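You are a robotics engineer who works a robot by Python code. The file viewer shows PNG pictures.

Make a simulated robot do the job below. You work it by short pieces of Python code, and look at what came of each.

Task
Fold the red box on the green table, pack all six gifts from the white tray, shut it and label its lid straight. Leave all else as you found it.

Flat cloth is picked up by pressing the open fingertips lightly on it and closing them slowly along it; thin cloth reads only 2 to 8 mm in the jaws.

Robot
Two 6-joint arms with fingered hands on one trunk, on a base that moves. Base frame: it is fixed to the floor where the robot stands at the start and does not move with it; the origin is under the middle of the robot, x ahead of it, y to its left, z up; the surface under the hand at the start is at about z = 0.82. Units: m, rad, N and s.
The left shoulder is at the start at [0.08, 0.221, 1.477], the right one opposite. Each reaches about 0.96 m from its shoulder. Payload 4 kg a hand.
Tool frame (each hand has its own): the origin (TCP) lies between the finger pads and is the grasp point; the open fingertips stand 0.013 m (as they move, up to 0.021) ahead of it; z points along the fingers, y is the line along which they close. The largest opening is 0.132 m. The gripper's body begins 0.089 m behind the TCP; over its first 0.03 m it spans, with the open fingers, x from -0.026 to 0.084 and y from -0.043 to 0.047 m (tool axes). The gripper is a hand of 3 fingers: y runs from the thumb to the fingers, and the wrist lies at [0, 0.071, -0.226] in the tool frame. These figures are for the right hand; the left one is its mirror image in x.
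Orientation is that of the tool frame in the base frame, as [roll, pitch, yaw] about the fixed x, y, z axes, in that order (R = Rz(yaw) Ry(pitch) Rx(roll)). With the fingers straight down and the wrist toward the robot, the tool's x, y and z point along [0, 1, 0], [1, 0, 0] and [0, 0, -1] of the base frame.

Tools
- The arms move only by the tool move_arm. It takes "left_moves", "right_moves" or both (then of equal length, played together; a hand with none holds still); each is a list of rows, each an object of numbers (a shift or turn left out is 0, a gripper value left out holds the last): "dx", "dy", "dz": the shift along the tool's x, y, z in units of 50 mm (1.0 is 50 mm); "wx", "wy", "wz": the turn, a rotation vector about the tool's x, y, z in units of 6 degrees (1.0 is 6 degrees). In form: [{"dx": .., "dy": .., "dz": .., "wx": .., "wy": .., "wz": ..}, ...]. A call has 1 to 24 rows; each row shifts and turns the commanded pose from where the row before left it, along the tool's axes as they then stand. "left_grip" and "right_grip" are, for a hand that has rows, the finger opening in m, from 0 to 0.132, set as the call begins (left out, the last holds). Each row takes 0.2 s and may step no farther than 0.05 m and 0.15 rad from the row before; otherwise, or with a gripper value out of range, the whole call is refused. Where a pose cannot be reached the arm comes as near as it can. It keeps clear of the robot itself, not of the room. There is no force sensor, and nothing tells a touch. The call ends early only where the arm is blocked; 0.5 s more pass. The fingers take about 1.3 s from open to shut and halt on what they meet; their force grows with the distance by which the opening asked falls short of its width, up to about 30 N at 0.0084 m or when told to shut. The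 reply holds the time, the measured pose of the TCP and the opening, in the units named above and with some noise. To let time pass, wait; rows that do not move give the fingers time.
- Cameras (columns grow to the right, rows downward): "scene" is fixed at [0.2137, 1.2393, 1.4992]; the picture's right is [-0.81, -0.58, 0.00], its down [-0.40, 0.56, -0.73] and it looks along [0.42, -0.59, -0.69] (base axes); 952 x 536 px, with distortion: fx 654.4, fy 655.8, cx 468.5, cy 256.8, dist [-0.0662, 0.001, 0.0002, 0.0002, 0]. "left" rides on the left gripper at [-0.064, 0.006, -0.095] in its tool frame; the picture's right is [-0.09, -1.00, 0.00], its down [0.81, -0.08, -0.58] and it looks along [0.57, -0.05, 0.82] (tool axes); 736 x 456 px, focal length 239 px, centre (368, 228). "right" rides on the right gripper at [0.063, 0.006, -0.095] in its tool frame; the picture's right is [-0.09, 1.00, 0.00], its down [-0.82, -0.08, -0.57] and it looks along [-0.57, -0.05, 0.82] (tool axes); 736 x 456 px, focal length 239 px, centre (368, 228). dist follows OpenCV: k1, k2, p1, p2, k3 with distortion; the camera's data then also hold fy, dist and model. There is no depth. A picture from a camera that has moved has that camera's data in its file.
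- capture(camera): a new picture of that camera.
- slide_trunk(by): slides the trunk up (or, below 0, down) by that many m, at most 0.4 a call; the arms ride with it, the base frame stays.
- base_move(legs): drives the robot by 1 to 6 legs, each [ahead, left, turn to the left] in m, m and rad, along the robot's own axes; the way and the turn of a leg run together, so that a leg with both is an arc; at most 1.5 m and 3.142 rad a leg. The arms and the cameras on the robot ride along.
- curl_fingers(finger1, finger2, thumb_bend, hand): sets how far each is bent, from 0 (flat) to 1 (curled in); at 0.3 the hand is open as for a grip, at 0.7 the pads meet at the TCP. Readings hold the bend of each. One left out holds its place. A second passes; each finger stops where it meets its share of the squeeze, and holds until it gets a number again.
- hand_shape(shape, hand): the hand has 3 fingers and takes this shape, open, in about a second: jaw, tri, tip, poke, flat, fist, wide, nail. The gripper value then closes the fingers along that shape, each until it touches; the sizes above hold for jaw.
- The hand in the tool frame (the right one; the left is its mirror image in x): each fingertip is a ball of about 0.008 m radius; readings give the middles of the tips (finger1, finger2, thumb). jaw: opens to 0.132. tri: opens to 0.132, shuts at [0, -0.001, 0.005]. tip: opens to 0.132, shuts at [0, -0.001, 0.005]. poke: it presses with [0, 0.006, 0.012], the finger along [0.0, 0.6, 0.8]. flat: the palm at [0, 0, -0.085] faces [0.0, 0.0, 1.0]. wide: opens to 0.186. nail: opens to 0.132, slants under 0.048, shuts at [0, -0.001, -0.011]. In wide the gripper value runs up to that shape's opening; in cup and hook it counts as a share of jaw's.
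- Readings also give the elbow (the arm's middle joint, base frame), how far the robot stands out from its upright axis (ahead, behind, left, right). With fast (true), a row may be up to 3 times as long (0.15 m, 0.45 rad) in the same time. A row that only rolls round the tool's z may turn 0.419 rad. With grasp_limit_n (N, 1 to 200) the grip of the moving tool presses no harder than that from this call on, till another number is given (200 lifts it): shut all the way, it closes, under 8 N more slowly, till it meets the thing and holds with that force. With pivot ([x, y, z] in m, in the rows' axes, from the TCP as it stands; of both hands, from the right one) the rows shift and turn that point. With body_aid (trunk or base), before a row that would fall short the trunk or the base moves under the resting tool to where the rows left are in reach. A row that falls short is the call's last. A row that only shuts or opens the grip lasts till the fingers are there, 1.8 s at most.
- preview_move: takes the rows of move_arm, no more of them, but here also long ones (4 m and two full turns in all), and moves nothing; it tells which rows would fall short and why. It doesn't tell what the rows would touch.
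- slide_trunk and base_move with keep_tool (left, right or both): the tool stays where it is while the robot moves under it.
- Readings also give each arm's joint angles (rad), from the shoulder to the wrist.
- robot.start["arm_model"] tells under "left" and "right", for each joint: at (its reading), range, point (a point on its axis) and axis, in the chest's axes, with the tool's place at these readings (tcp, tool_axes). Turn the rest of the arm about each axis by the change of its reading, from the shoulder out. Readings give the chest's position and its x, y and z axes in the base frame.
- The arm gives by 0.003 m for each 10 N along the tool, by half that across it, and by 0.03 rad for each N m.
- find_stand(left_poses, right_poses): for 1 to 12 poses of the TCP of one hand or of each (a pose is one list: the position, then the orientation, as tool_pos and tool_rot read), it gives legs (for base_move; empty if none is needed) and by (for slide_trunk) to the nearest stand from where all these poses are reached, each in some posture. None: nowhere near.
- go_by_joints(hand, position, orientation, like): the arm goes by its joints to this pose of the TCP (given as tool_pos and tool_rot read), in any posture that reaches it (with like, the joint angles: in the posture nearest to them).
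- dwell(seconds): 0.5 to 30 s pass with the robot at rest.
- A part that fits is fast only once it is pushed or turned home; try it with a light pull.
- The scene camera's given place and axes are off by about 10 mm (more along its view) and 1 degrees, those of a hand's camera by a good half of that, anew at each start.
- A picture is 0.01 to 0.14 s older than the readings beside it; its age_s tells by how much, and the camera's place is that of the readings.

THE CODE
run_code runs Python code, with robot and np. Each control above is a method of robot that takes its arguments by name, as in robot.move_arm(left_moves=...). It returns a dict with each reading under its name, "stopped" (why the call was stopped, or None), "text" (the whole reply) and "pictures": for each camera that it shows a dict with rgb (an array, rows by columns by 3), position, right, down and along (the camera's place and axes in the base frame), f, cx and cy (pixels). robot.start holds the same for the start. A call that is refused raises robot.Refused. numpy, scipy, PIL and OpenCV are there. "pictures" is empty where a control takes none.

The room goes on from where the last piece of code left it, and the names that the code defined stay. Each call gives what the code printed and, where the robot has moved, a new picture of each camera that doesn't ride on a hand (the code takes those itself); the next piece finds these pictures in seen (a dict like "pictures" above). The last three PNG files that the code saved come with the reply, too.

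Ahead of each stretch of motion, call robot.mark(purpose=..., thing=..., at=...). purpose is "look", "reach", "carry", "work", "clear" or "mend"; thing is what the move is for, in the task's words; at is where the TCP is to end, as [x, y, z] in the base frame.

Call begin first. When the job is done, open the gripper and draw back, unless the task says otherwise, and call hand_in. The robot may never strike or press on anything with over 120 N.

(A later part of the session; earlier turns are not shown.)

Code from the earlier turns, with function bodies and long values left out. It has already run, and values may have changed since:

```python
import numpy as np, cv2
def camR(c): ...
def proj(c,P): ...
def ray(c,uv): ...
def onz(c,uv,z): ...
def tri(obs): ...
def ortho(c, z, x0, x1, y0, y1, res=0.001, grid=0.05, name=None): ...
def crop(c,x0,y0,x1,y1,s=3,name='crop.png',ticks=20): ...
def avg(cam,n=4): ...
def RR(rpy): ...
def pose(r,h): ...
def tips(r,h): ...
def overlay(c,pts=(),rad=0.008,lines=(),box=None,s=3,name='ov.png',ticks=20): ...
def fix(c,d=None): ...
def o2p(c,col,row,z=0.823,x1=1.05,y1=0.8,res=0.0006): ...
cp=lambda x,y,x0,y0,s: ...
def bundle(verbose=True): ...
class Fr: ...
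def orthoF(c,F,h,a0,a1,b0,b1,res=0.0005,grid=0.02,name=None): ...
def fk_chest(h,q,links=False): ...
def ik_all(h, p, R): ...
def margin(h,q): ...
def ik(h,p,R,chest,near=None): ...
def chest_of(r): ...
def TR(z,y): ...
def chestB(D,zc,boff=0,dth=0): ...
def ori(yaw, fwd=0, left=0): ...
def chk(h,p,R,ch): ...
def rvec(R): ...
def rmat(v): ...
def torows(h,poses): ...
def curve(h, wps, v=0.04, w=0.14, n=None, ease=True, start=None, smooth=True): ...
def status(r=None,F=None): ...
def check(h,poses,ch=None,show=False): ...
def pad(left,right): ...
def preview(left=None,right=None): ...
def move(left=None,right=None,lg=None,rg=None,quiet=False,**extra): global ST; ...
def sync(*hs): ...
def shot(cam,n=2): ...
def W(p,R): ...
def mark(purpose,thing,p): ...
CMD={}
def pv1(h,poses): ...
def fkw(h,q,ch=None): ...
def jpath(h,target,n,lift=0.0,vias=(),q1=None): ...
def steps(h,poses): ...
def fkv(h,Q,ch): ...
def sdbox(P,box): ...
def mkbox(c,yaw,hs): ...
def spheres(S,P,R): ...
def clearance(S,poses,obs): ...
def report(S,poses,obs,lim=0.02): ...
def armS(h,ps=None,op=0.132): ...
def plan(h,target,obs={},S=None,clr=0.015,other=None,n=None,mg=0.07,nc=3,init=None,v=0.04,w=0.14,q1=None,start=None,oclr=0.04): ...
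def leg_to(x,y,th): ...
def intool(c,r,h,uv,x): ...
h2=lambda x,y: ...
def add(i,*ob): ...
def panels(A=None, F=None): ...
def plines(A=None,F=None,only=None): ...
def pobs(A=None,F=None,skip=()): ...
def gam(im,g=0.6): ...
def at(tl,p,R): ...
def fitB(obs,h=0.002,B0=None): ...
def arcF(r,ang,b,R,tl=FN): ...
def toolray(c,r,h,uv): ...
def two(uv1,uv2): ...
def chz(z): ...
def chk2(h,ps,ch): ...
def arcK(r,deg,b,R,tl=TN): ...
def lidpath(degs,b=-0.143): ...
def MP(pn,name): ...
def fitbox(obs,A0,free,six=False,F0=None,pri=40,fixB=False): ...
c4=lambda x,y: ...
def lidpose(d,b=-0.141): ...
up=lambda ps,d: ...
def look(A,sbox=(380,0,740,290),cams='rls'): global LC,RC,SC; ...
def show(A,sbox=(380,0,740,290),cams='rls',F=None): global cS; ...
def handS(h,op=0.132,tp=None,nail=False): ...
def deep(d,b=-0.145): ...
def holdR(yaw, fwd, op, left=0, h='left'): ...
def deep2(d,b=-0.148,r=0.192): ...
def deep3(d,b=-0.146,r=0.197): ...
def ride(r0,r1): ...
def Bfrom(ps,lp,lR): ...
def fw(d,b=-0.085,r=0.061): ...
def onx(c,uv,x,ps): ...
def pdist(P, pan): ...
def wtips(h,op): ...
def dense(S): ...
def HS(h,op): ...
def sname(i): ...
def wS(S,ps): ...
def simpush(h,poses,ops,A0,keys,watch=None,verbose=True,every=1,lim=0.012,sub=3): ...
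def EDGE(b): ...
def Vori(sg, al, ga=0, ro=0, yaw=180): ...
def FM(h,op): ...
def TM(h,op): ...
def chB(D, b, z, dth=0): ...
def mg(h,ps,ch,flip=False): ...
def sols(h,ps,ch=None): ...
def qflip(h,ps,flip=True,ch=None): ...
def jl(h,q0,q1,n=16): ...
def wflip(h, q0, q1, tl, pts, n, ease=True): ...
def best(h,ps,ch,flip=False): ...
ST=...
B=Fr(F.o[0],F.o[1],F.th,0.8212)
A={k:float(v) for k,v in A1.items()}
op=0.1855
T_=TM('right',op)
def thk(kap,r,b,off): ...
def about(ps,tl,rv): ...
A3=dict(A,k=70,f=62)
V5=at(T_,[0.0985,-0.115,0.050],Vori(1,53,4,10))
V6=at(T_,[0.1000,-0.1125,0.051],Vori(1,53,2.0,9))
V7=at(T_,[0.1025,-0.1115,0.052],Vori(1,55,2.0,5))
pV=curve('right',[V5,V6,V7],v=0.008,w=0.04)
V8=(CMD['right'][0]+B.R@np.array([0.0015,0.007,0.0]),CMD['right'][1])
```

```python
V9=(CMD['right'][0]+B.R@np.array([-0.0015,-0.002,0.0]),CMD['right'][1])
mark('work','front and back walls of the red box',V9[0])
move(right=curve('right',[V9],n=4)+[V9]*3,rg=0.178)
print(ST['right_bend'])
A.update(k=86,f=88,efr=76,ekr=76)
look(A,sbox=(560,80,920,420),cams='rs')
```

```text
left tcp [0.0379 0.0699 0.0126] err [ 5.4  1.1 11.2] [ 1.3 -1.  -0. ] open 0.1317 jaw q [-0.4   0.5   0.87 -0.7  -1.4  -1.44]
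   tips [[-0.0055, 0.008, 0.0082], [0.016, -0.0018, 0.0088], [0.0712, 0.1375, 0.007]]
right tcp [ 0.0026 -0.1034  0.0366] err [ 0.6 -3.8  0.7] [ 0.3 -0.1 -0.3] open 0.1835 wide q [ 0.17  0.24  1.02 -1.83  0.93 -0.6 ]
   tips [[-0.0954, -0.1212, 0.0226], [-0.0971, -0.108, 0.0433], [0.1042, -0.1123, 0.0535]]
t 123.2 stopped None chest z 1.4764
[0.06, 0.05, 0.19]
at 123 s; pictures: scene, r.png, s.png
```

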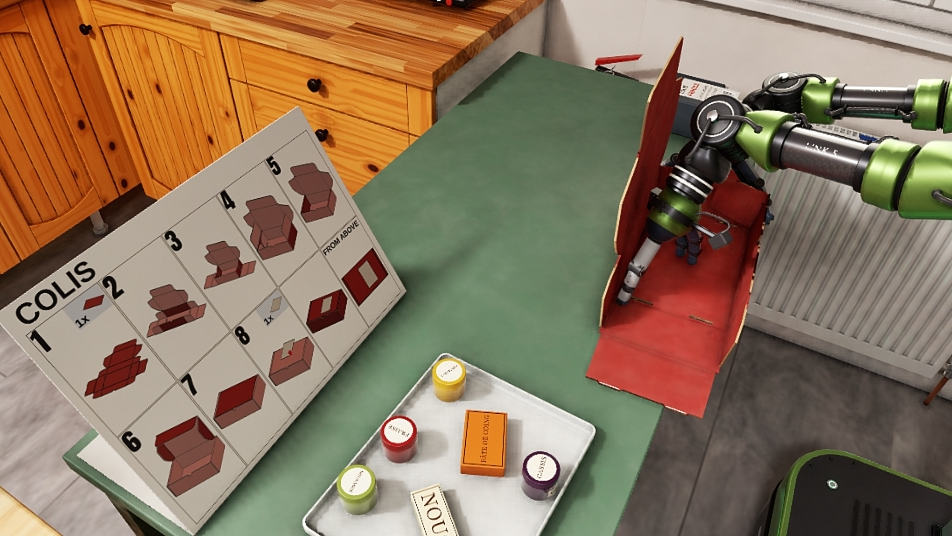

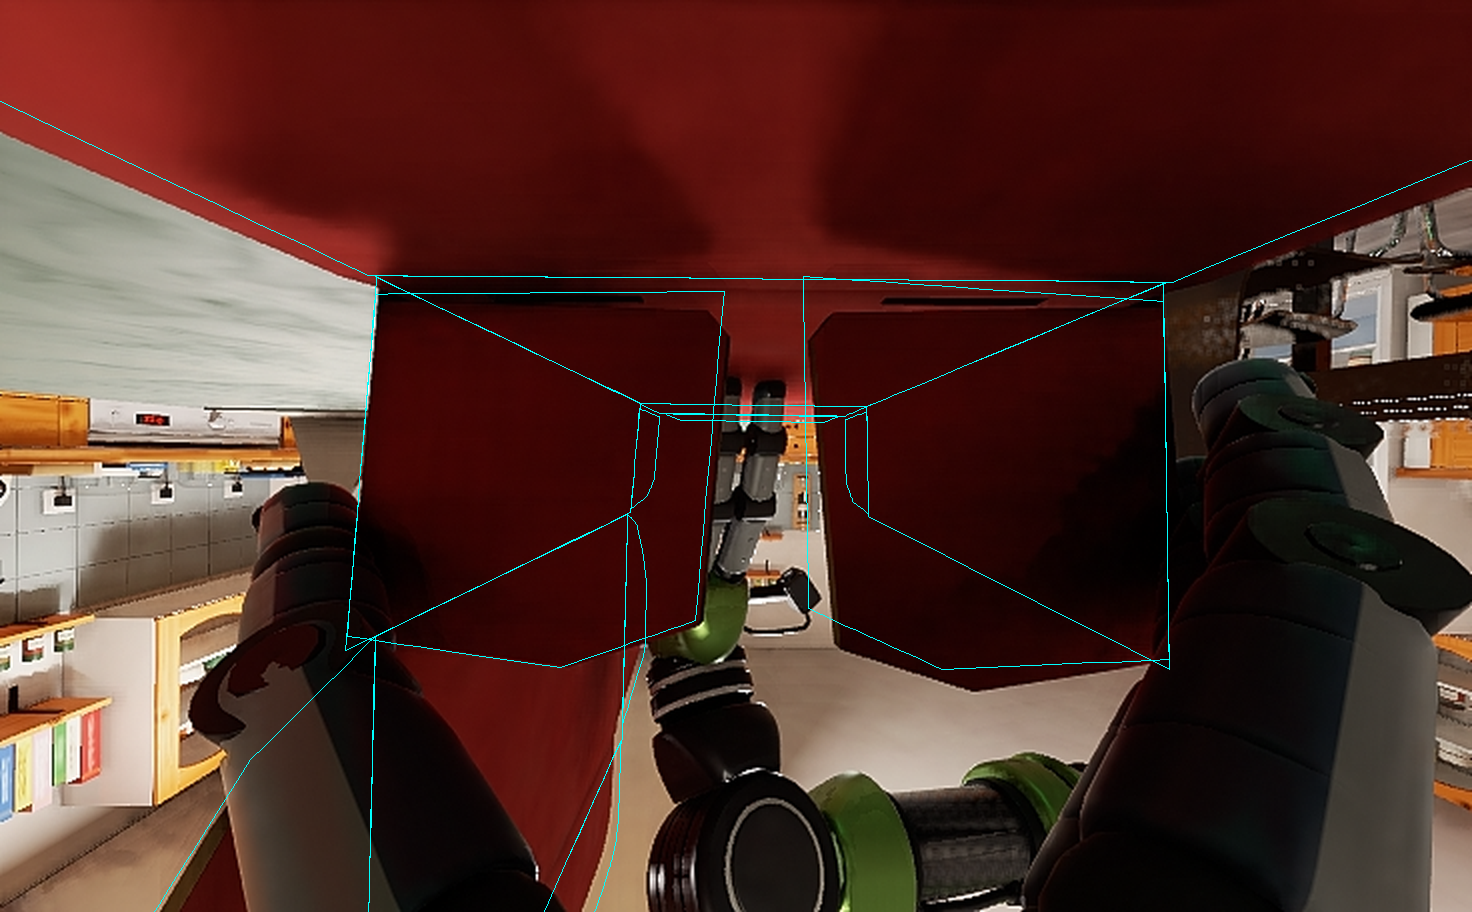

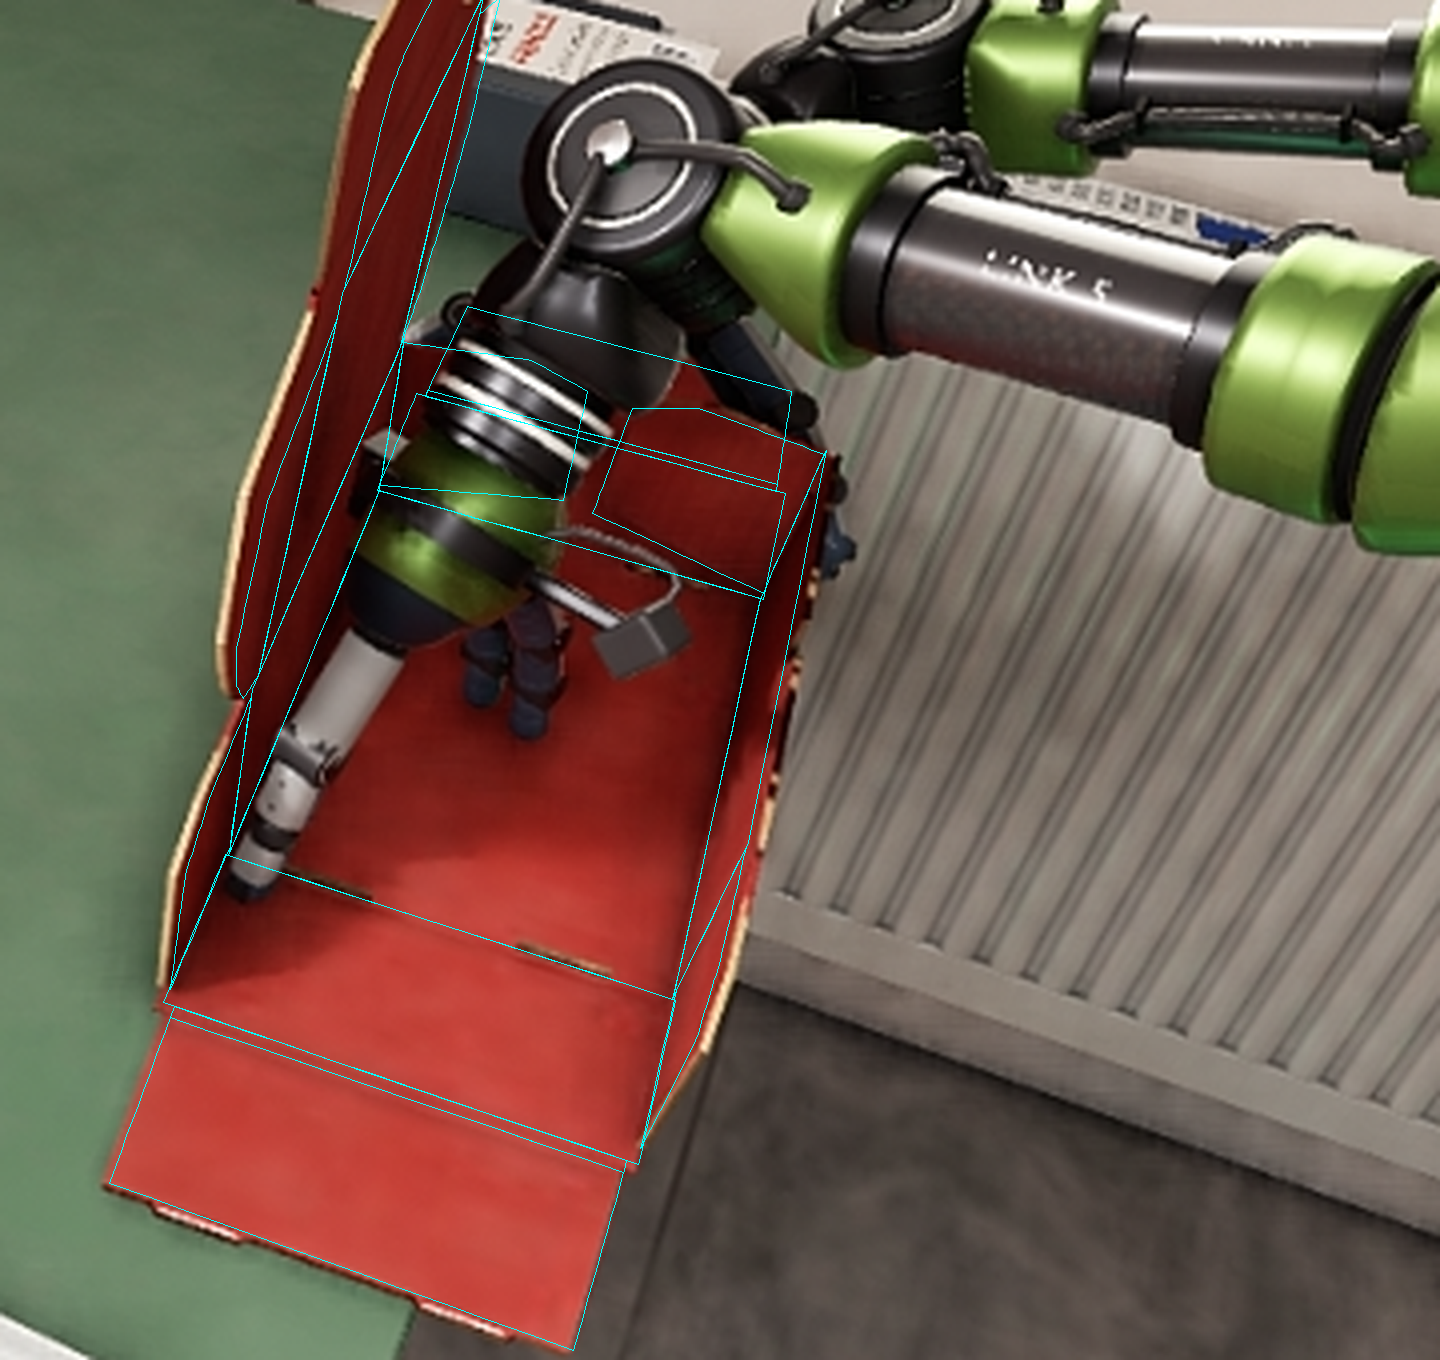

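```python
obs=[(RC,h2(964,301),'rn'),(SC,cS(563,959),'ln'),(SC,cS(105,1185),('il',0.0775,-0.0755)),(SC,cS(574,1350),('il',0.0775,0.0755)),
(SC,cS(838,456),('front',0.078,0.1215)),(RC,h2(975,690),('efr',0.052,-0.072)),(RC,h2(840,646),('efr',0.077,-0.059)),
(RC,h2(560,667),('ekr',0.052,0.072)),(SC,cS(706,1048),('efl',0.077,0.059)),(SC,cS(246,495),('dl',0.07,-0.125)),(SC,cS(314,305),('lid',0.158,0.1135))]
F,A1=fitbox(obs,A,['f','k','efr','ekr'])
B=Fr(F.o[0],F.o[1],F.th,0.8212); A={k:float(v) for k,v in A1.items()}
for yaw,al in ((-176,0),(-176,-8),(-172,0),(-180,10),(-176,15)):
    for fw_ in (0,8):
        print(yaw,al,fw_,best('left',W([0,0.175,0.05],ori(yaw,fw_,-al)),chest_of(ST)),best('left',W([0,0.07,0.05],ori(yaw,fw_,-al)),chest_of(ST)))
```

```text
Fr(0.3561,0.4202,10.54 deg) h,roll,pitch 0.0 [-0.  0.] {'k': 84.0, 'lid': 3.5, 'f': 83.0, 'efr': 74.1, 'ekr': 78.7}
  res [3.7 0.9 0.5 0.9 0.4 0.4 0.8 1.9 0.1 1.  3.8]
-176 0 0 [-0.12  0.11  1.53 -0.18 -0.97 -2.86] m=0.15 [-0.35  0.19  1.43 -0.34 -1.01 -2.58] m=0.42
-176 0 8 [-0.13  0.03  1.59 -0.24 -0.82 -2.8 ] m=0.20 [-0.38  0.11  1.49 -0.46 -0.89 -2.49] m=0.52
-176 -8 0 [-0.19  0.13  1.5  -0.36 -1.   -2.79] m=0.21 [-0.41  0.23  1.37 -0.5  -1.06 -2.54] m=0.46
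-176 -8 8 [-0.21  0.05  1.56 -0.44 -0.86 -2.71] m=0.29 [-0.44  0.15  1.44 -0.61 -0.96 -2.44] m=0.56
-172 0 0 [-0.13  0.11  1.53 -0.24 -0.98 -2.76] m=0.24 [-0.36  0.2   1.42 -0.39 -1.03 -2.5 ] m=0.51
-172 0 8 [-0.14  0.03  1.59 -0.31 -0.84 -2.69] m=0.31 [-0.39  0.12  1.48 -0.51 -0.92 -2.39] m=0.61
-180 10 0 [-0.01  0.1   1.54  0.12 -0.93 -3.05] m=-0.05 [-0.26  0.15  1.47 -0.08 -0.91 -2.75] m=0.25
-180 10 8 [-0.02  0.02  1.6   0.11 -0.77 -3.05] m=-0.05 [-0.28  0.07  1.53 -0.17 -0.77 -2.68] m=0.32
-176 15 0 [ 0.02  0.1   1.53  0.18 -0.93 -3.  ] m=-0.00 [-0.22  0.14  1.48 -0.03 -0.9  -2.7 ] m=0.31
-176 15 8 [ 0.01  0.02  1.59  0.17 -0.77 -3.01] m=-0.00 [-0.25  0.06  1.54 -0.11 -0.76 -2.63] m=0.37
at 123 s; pictures: none, as the robot has not moved
```

```python
RE=ori(-177,0,0)
Lc=pose(ST,'left')
E0=W([0.024,0.088,0.045],ori(-120,0,0)); E1=W([0.002,0.150,0.088],ori(-160,0,0)); E2=W([0.0,0.174,0.088],RE)
pE=curve('left',[up(CMD['left'],0.02),E0,E1,E2],v=0.03,w=0.135)
print(len(pE),steps('left',pE)); check('left',pE)
simpush('left',pE,0.132,A,[],lim=0.015);
print('open'); simpush('left',[E2]*5,np.linspace(0.132,0.186,5),A,[],lim=0.015);
E3=W([0.0,0.174,0.051],RE)
print('down'); lg=simpush('left',[E2]+curve('left',[E3],n=4,start=E2),0.1855,A,['efl','ekl'],lim=0.012);
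E4=W([0.0,0.160,0.050],RE)
print('close'); lg=simpush('left',[E3]+curve('left',[E4],n=7,start=E3),np.linspace(0.1855,0.075,8),lg[-1],['efl','ekl'],lim=0.012);
E5=W([0.0,0.120,0.048],RE);E6=W([0.0,0.078,0.046],RE)
print('in'); lg=simpush('left',[E4]+curve('left',[E5,E6],n=7,start=E4),0.075,lg[-1],['efl','ekl'],lim=0.012);
E7=W([0.0,0.064,0.044],RE)
print('spread'); lg=simpush('left',[E6]+curve('left',[E7],n=4,start=E6),np.linspace(0.075,0.115,5),lg[-1],['efl','ekl'],lim=0.012);
```

```text
11 (np.float64(0.025823470936883506), np.float64(0.12347107170886548))
left 11 rows; margins [0.59 0.54 0.56 0.6  0.65 0.71 0.69 0.53 0.37 0.19 0.1 ] max dq 0.17 end q [-0.12  0.11  1.65 -0.15 -1.08 -2.9 ]
0 {} {} ['base:f1@0 4', 'back:th@0 13', 'ekl:th@0 9', 'sl:th@0 -2', 'table:th@0 1']
1 {} {} ['ekl:th@0 13']
2 {} {} []
3 {} {} ['ekl:th@0 14']
4 {} {} ['ekl:th@0 13']
5 {} {} ['ekl:th@0 12']
6 {} {} ['ekl:th@0 12']
7 {} {} ['efl:f1@0 13', 'ekl:th@0 12']
8 {} {} ['efl:f1@0 11', 'ekl:th@0 11']
9 {} {} ['efl:f1@0 10', 'ekl:th@0 11']
10 {} {} ['efl:f2@0 11', 'ekl:th@0 10']
open
0 {} {} ['efl:f2@0 11', 'ekl:th@0 10']
1 {} {} ['efl:f2@0 8', 'ekl:th@0 8', 'dl:th@37 11']
2 {} {} ['efl:f2@0 8', 'ekl:th@0 11', 'dl:th@37 6']
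3 {} {} ['efl:f2@0 13', 'dl:th@37 2']
4 {} {} ['dl:th@41 -3']
down
0 {'efl': 0, 'ekl': 0} {} ['dl:th@41 -3']
1 {'efl': 0, 'ekl': 0} {} ['dl:th@45 -0']
2 {'efl': 0, 'ekl': 0} {} ['efl:f2@0 2', 'ekl:th@0 7', 'dl:th@49 4']
3 {'efl': 10, 'ekl': 0} {'efl': ('f2@15', [34, 79, -7])} ['ekl:th@7 1', 'dl:th@56 9']
4 {'efl': 16, 'ekl': 2} {'efl': ('f2@22', [34, 78, -9]), 'ekl': ('th@15', [57, -75, -8])} ['dl:th@60 11']
close
0 {'efl': 16, 'ekl': 2} {} ['efl:f2@22 0', 'ekl:th@15 0', 'dl:th@60 11']
1 {'efl': 35, 'ekl': 12} {'efl': ('f2@33', [35, 78, -9]), 'ekl': ('th@22', [55, -74, -9])} []
2 {'efl': 50, 'ekl': 22} {'efl': ('f2@41', [39, 78, -9]), 'ekl': ('th@33', [53, -76, -9])} []
3 {'efl': 58, 'ekl': 31} {'efl': ('f2@41', [40, 74, -10]), 'ekl': ('th@37', [52, -75, -10])} []
4 {'efl': 63, 'ekl': 36} {'ekl': ('th@37', [51, -74, -10])} ['efl:f2@41 1']
5 {'efl': 66, 'ekl': 40} {'efl': ('f2@41', [38, 74, -10]), 'ekl': ('th@0', [50, -42, -9])} []
6 {'efl': 70, 'ekl': 49} {'efl': ('f2@41', [39, 73, -10]), 'ekl': ('th@0', [52, -42, -9])} []
7 {'efl': 74, 'ekl': 56} {'efl': ('f2@41', [42, 72, -10]), 'ekl': ('th@0', [56, -41, -9])} []
in
0 {'efl': 74, 'ekl': 56} {} ['efl:f2@41 -0', 'ekl:th@0 0']
1 {'efl': 83, 'ekl': 62} {'efl': ('f2@41', [38, 72, -10]), 'ekl': ('th@0', [51, -40, -9])} []
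2 {'efl': 105, 'ekl': 77} {'efl': ('f2@45', [35, 74, -10]), 'ekl': ('th@0', [43, -40, -9])} []
3 {'efl': 125, 'ekl': 99} {'efl': ('f2@41', [36, 70, -10]), 'ekl': ('th@45', [29, -75, -10])} []
4 {'efl': 140, 'ekl': 124} {'efl': ('f2@33', [42, 63, -10]), 'ekl': ('th@45', [29, -74, -10])} []
5 {'efl': 150, 'ekl': 142} {'efl': ('f2@33', [51, 62, -10]), 'ekl': ('th@45', [35, -73, -10])} []
6 {'efl': 156, 'ekl': 154} {'efl': ('f2@33', [62, 61, -10]), 'ekl': ('th@45', [44, -73, -10])} []
7 {'efl': 159, 'ekl': 157} {'efl': ('f2@33', [68, 61, -10]), 'ekl': ('th@41', [49, -69, -10])} []
spread
0 {'efl': 159, 'ekl': 157} {} ['efl:f2@33 0', 'ekl:th@41 0']
1 {'efl': 162, 'ekl': 162} {'efl': ('f2@33', [68, 62, -10]), 'ekl': ('th@33', [49, -63, -10])} []
2 {'efl': 165, 'ekl': 166} {'efl': ('f2@33', [71, 62, -10]), 'ekl': ('th@33', [52, -63, -10])} []
3 {'efl': 168, 'ekl': 170} {'efl': ('f2@0', [74, 35, -9]), 'ekl': ('th@33', [55, -63, -10])} []
4 {'efl': 172, 'ekl': 172} {'efl': ('f2@0', [75, 35, -9]), 'ekl': ('th@33', [56, -64, -10])} ['front:f1@0 12', 'back:th@33 10']
at 123 s; pictures: none, as the robot has not moved
```

```python
V10=(CMD['right'][0]+B.R@np.array([0.0,0.0,0.0]),CMD['right'][1])
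mark('work','front and back walls of the red box',V10[0])
move(right=[V10]*6,rg=0.171)
print(ST['right_bend'])
A.update(k=87,f=87)
look(A,sbox=(560,80,920,420),cams='rs')
```

```text
left tcp [0.0373 0.0684 0.0126] err [ 5.4  1.1 11.2] [ 1.3 -1.  -0. ] open 0.1314 jaw q [-0.4   0.5   0.87 -0.7  -1.4  -1.44]
   tips [[-0.0061, 0.0065, 0.0082], [0.0155, -0.0033, 0.0088], [0.0706, 0.136, 0.007]]
right tcp [ 0.0018 -0.1049  0.0364] err [ 0.3 -3.8  0.5] [ 0.3 -0.1 -0.3] open 0.1836 wide q [ 0.17  0.24  1.02 -1.83  0.93 -0.6 ]
   tips [[-0.0961, -0.1228, 0.0224], [-0.0978, -0.1096, 0.0431], [0.1043, -0.1133, 0.0534]]
t 124.6 stopped None chest z 1.4765
[0.06, 0.05, 0.15]
at 125 s; pictures: scene, r.png, s.png
```

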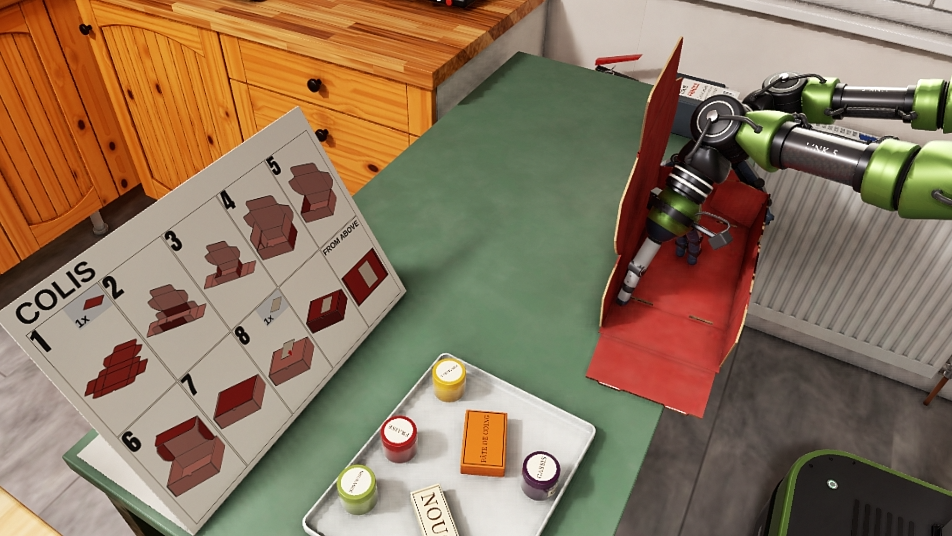

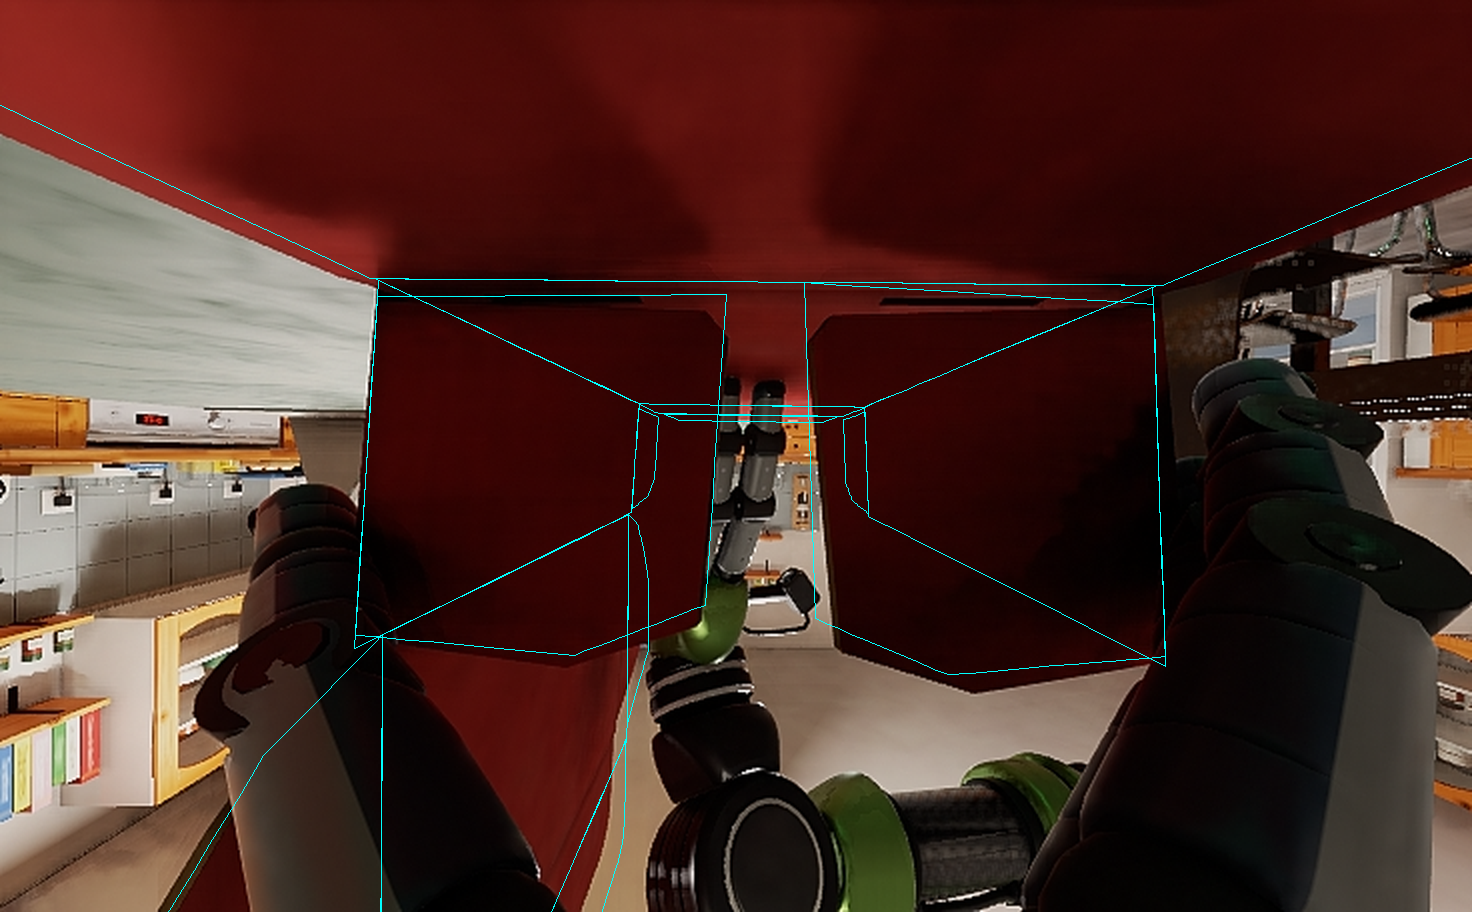

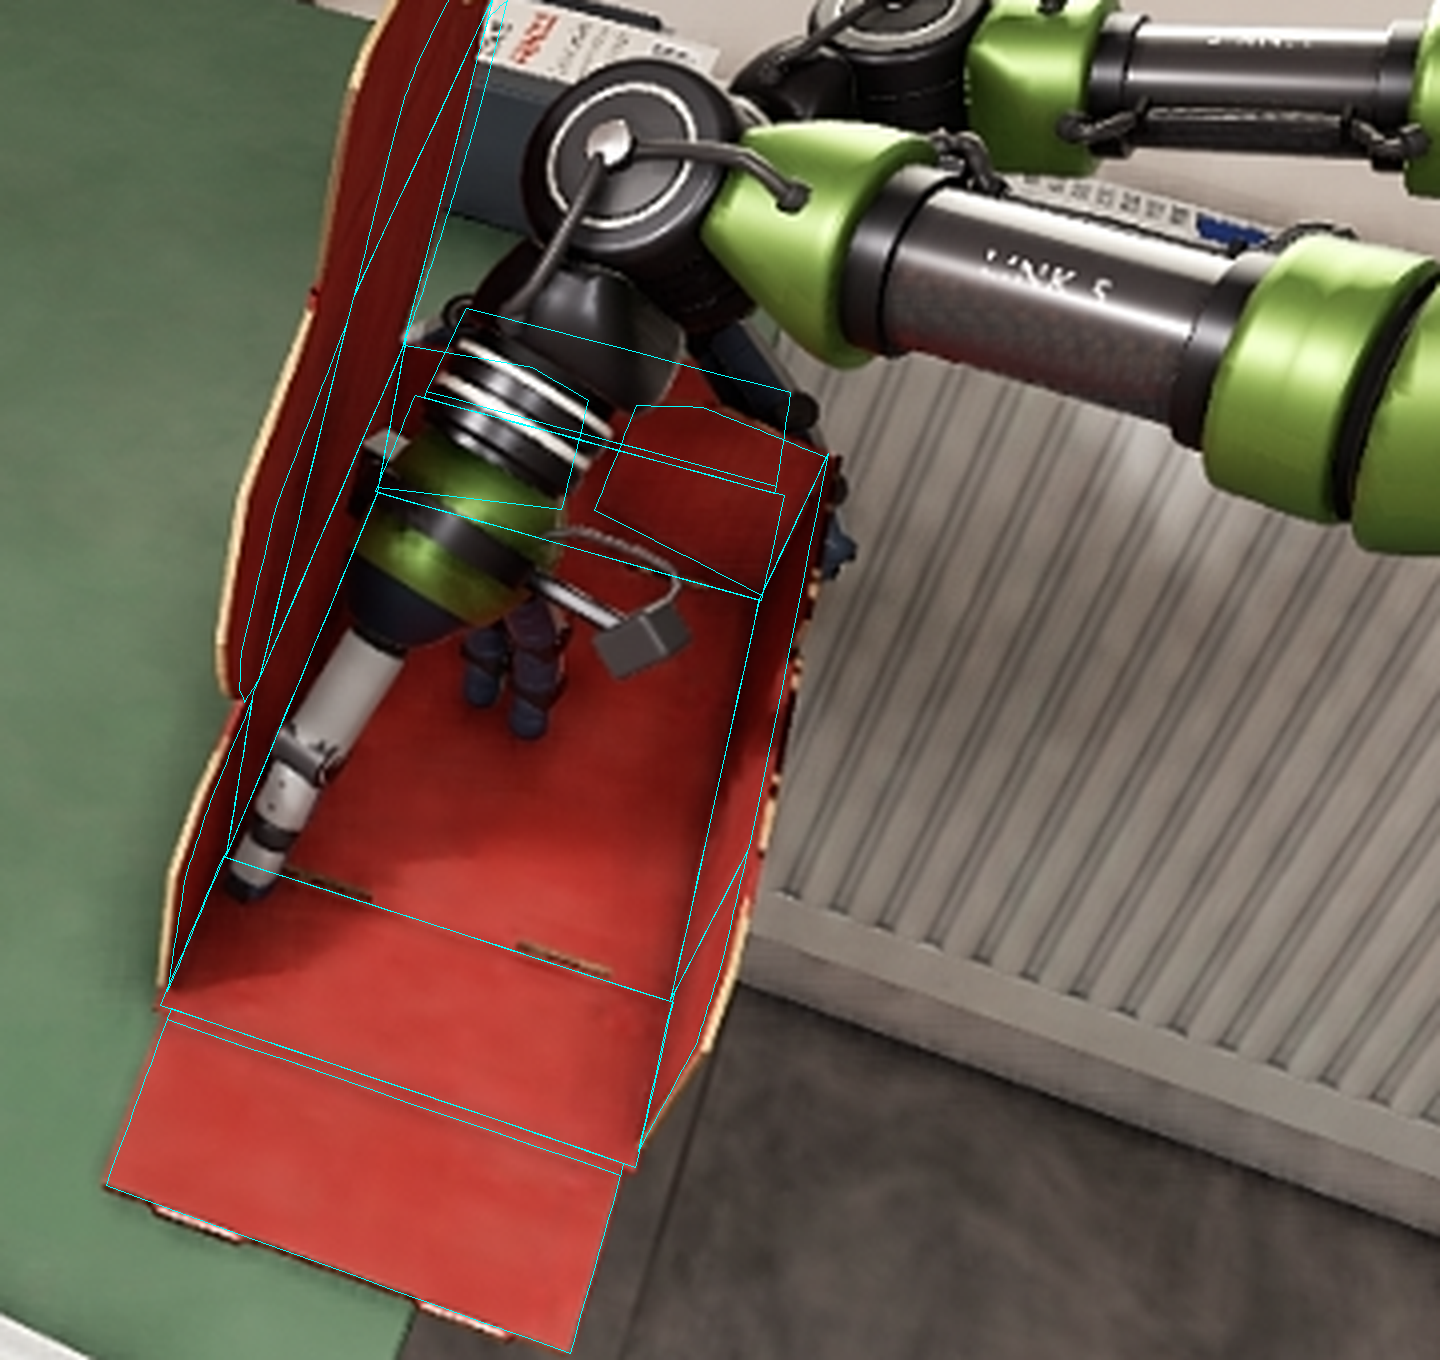

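```python
A.update(k=84,f=83)
RE=ori(-180,3,4)
E0=W([0.024,0.088,0.045],ori(-120,0,0)); E1=W([0.002,0.155,0.084],ori(-160,2,2)); E2=W([-0.002,0.181,0.084],RE)
pE=curve('left',[(CMD['left'][0]+B.R@np.array([0.0,0,0.022]),pose(ST,'left')[1]),E0,E1,E2],v=0.028,w=0.135)
print(len(pE),steps('left',pE)); check('left',pE)
simpush('left',pE[-5:],0.132,A,[],lim=0.015);
print('open'); simpush('left',[E2]*5,np.linspace(0.132,0.186,5),A,[],lim=0.015);
V11=(CMD['right'][0]+B.R@np.array([0.0,-0.003,0.0]),CMD['right'][1])
pr=curve('right',[V11],n=3); pr+= [V11]*(len(pE)-3)
mark('reach','left ears of the red box',E2[0])
move(left=pE,right=pr)
print(ST['right_bend'])
look(A,sbox=(560,80,920,420),cams='rls')
```

```text
11 (np.float64(0.025340191578677777), np.float64(0.13113046930454256))
left 11 rows; margins [0.59 0.54 0.56 0.61 0.67 0.73 0.67 0.51 0.34 0.15 0.06] max dq 0.18 end q [-0.14  0.07  1.67 -0.2  -1.02 -2.94]
0 {} {} ['efl:f1@0 15', 'ekl:th@0 12']
1 {} {} ['efl:f1@0 10', 'ekl:th@0 12']
2 {} {} ['efl:f1@0 8', 'ekl:th@0 12']
3 {} {} ['efl:f1@0 8', 'ekl:th@0 12']
4 {} {} ['efl:f2@0 7', 'ekl:th@0 13']
open
0 {} {} ['efl:f2@0 7', 'ekl:th@0 13']
1 {} {} ['efl:f2@0 1', 'ekl:th@0 10', 'dl:th@33 15']
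2 {} {} ['efl:f2@0 -1', 'ekl:th@0 12', 'dl:th@33 9']
3 {} {} ['efl:f2@0 4', 'dl:th@33 4']
4 {} {} ['efl:f2@0 12', 'dl:th@33 -1']
left tcp [-0.0025  0.1827  0.0813] err [-0.5  1.7 -2.7] [ 0.1 -0.4 -0.2] open 0.132 jaw q [-0.14  0.06  1.68 -0.22 -1.   -2.94]
   tips [[-0.0766, 0.1953, 0.0724], [-0.076, 0.1716, 0.0712], [0.0731, 0.1824, 0.0812]]
right tcp [ 0.0023 -0.1042  0.0369] err [ 0.7 -0.2  1. ] [ 0.1  0.1 -0.1] open 0.1663 wide q [ 0.17  0.24  1.03 -1.84  0.93 -0.59]
   tips [[-0.0859, -0.1182, 0.0219], [-0.0883, -0.104, 0.0422], [0.0958, -0.1079, 0.0494]]
t 128.2 stopped None chest z 1.4759
[0.16, 0.15, 0.32]
at 128 s; pictures: scene, r.png, l.png, s.png
```

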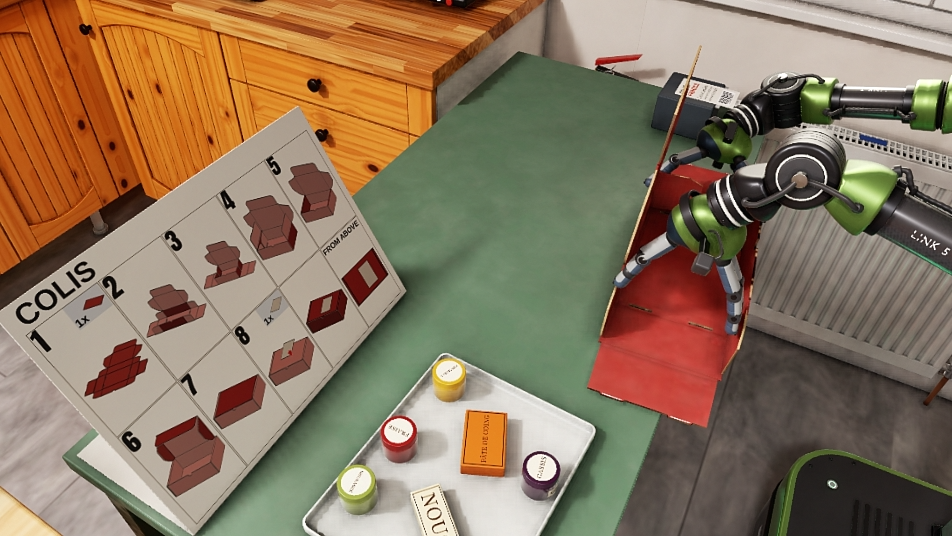

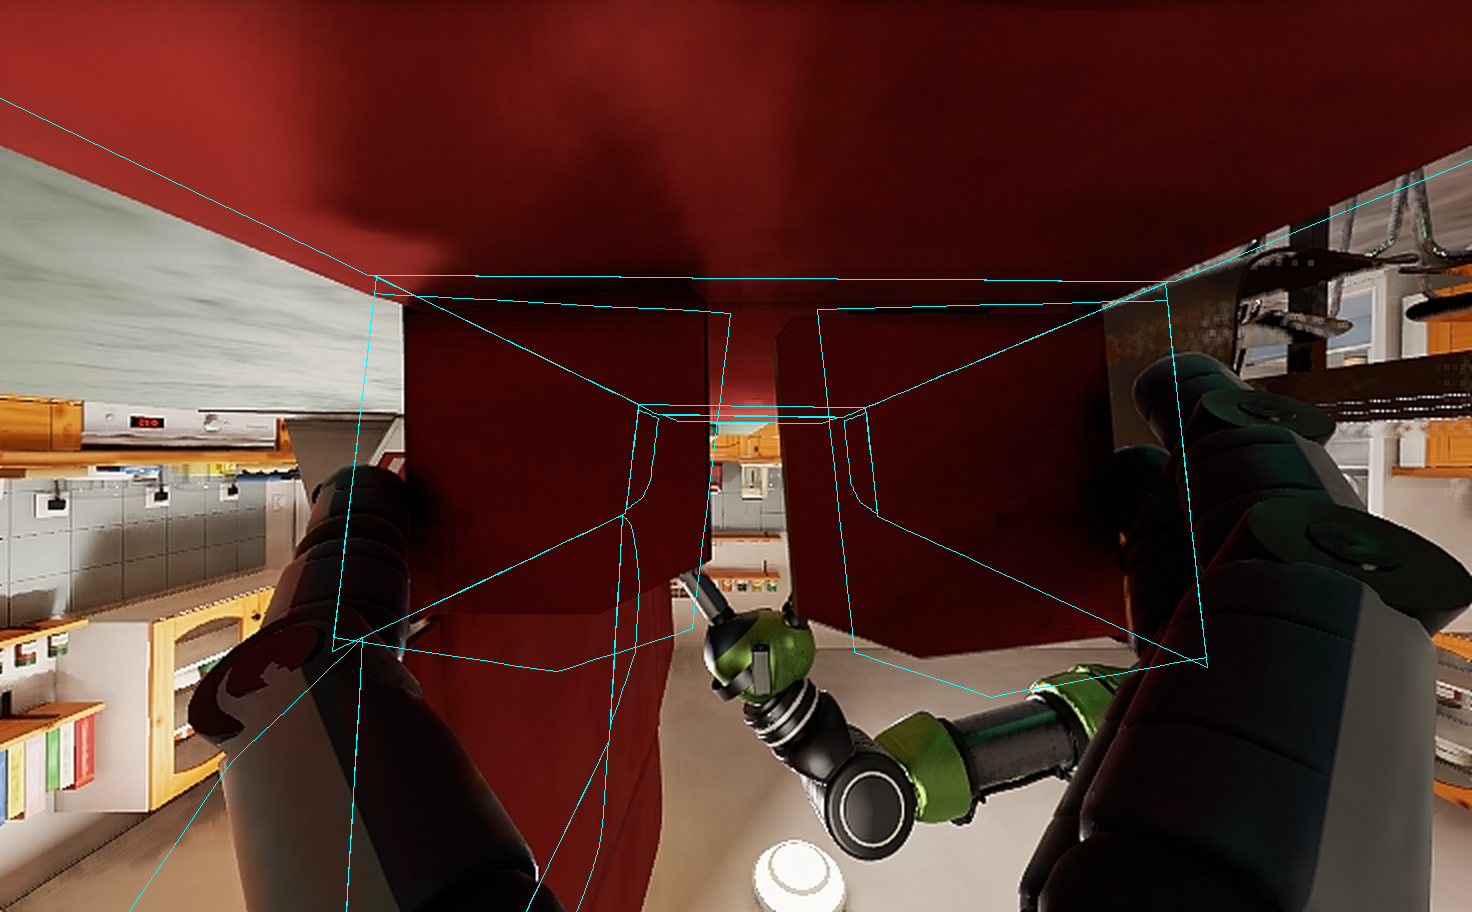

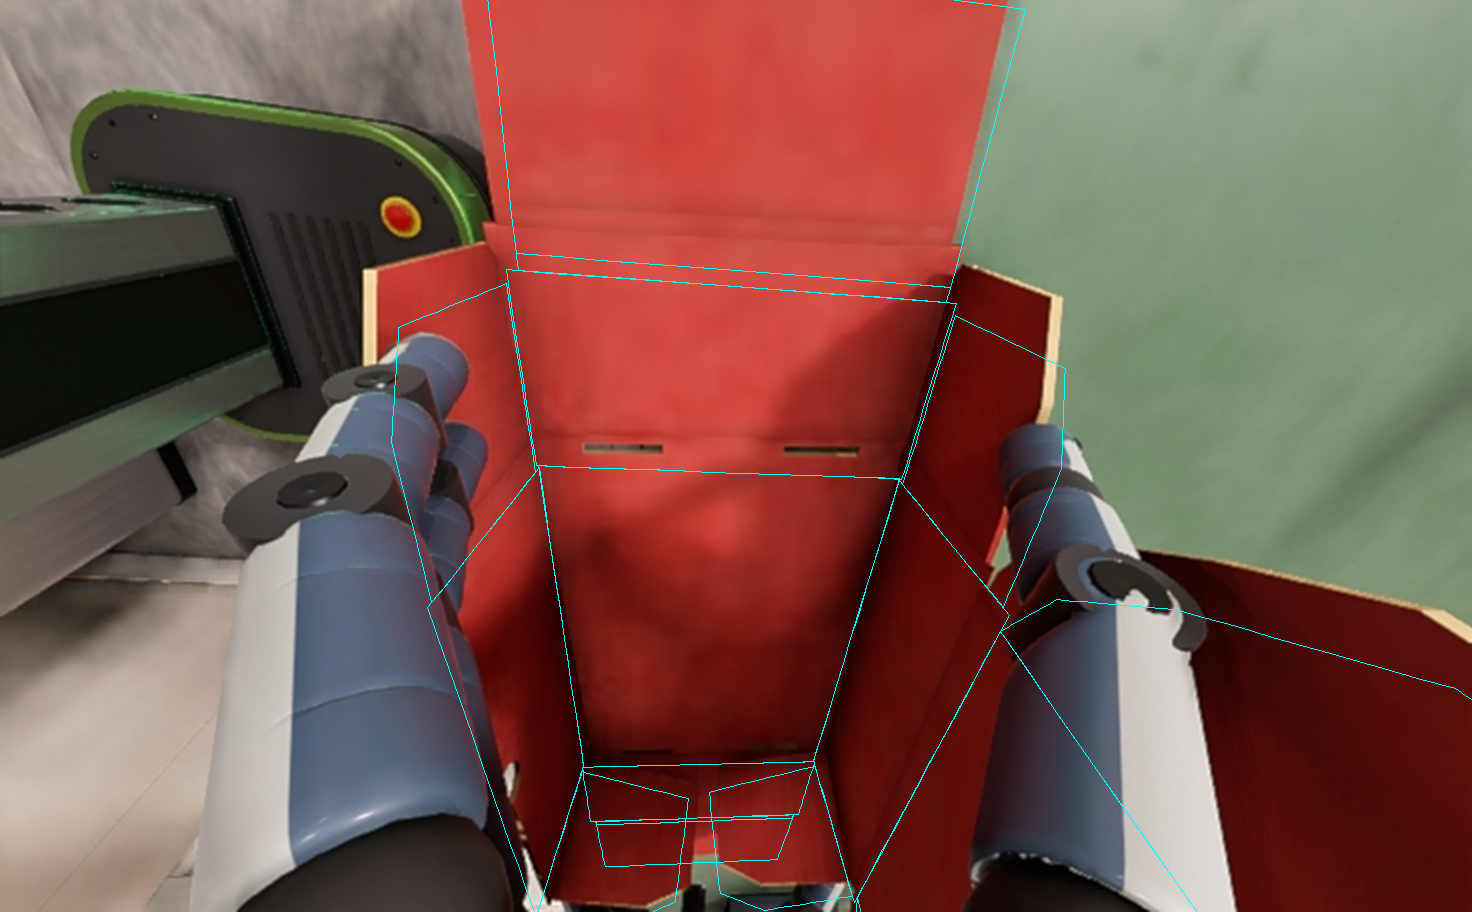

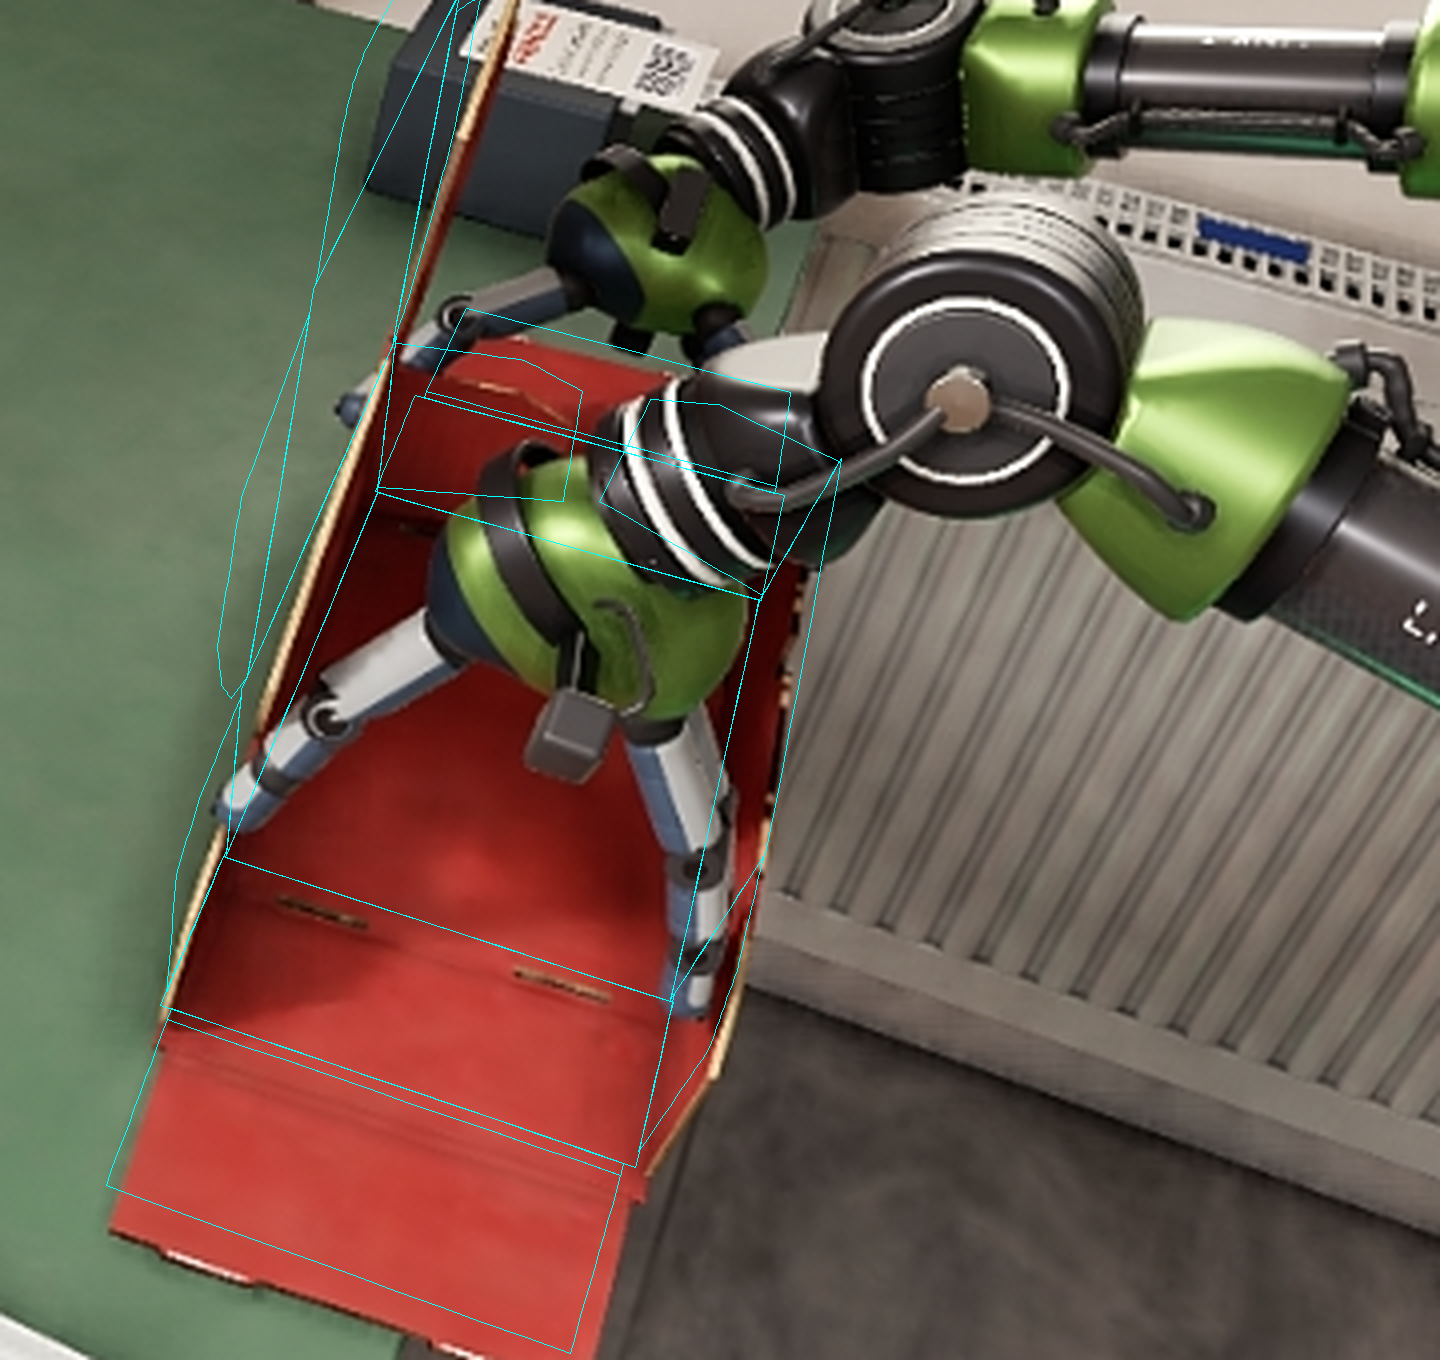

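```python
obs=[(LC,h2(622,448),'ln'),(LC,h2(821,451),'lf'),(SC,cS(562,985),'ln'),(SC,cS(322,913),'lf'),(SC,cS(110,1230),('il',0.0775,-0.0755)),(LC,h2(648,751),'rn'),
(LC,h2(378,270),('efl',0.077,0.059)),(LC,h2(1051,297),('ekl',0.077,-0.059)),(RC,h2(920,657),('efr',0.052,-0.072)),(RC,h2(800,618),('efr',0.077,-0.059)),
(RC,h2(600,614),('ekr',0.052,0.072)),(RC,h2(711,560),('ekr',0.077,0.059)),(SC,cS(712,1072),('efl',0.077,0.059)),(LC,h2(1425,610),('dl',0.07,-0.067)),(LC,h2(486,223),('sl',0.08,0.082))]
F,A1=fitbox(obs,A,['f','k','efr','ekr'])
B=Fr(F.o[0],F.o[1],F.th,0.8212); A={k:float(v) for k,v in A1.items()}
status()
show(A,sbox=(560,80,920,420),cams='rl')
```

```text
Fr(0.3552,0.4357,12.16 deg) h,roll,pitch 0.0 [ 0. -0.] {'k': 90.8, 'lid': 3.5, 'f': 84.4, 'efr': 71.7, 'ekr': 77.8}
  res [0.4 0.6 0.6 0.1 0.4 1.5 0.9 2.2 0.4 2.  0.8 1.1 2.  4.3 2.3]
left tcp [0.0003 0.1674 0.0813] err [-0.4  1.7 -2.7] [ 0.1 -0.4 -0.2] open 0.132 jaw q [-0.14  0.06  1.68 -0.22 -1.   -2.94]
   tips [[-0.0734, 0.1821, 0.0724], [-0.0734, 0.1585, 0.0712], [0.0758, 0.165, 0.0812]]
right tcp [-0.0031 -0.1195  0.0369] err [ 0.7 -0.2  1. ] [ 0.1  0.1 -0.1] open 0.1663 wide q [ 0.17  0.24  1.03 -1.84  0.93 -0.59]
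   tips [[-0.0915, -0.131, 0.0219], [-0.0936, -0.1167, 0.0422], [0.0903, -0.1258, 0.0494]]
t 128.2 stopped None chest z 1.4759
at 128 s; pictures: r.png, l.png
```

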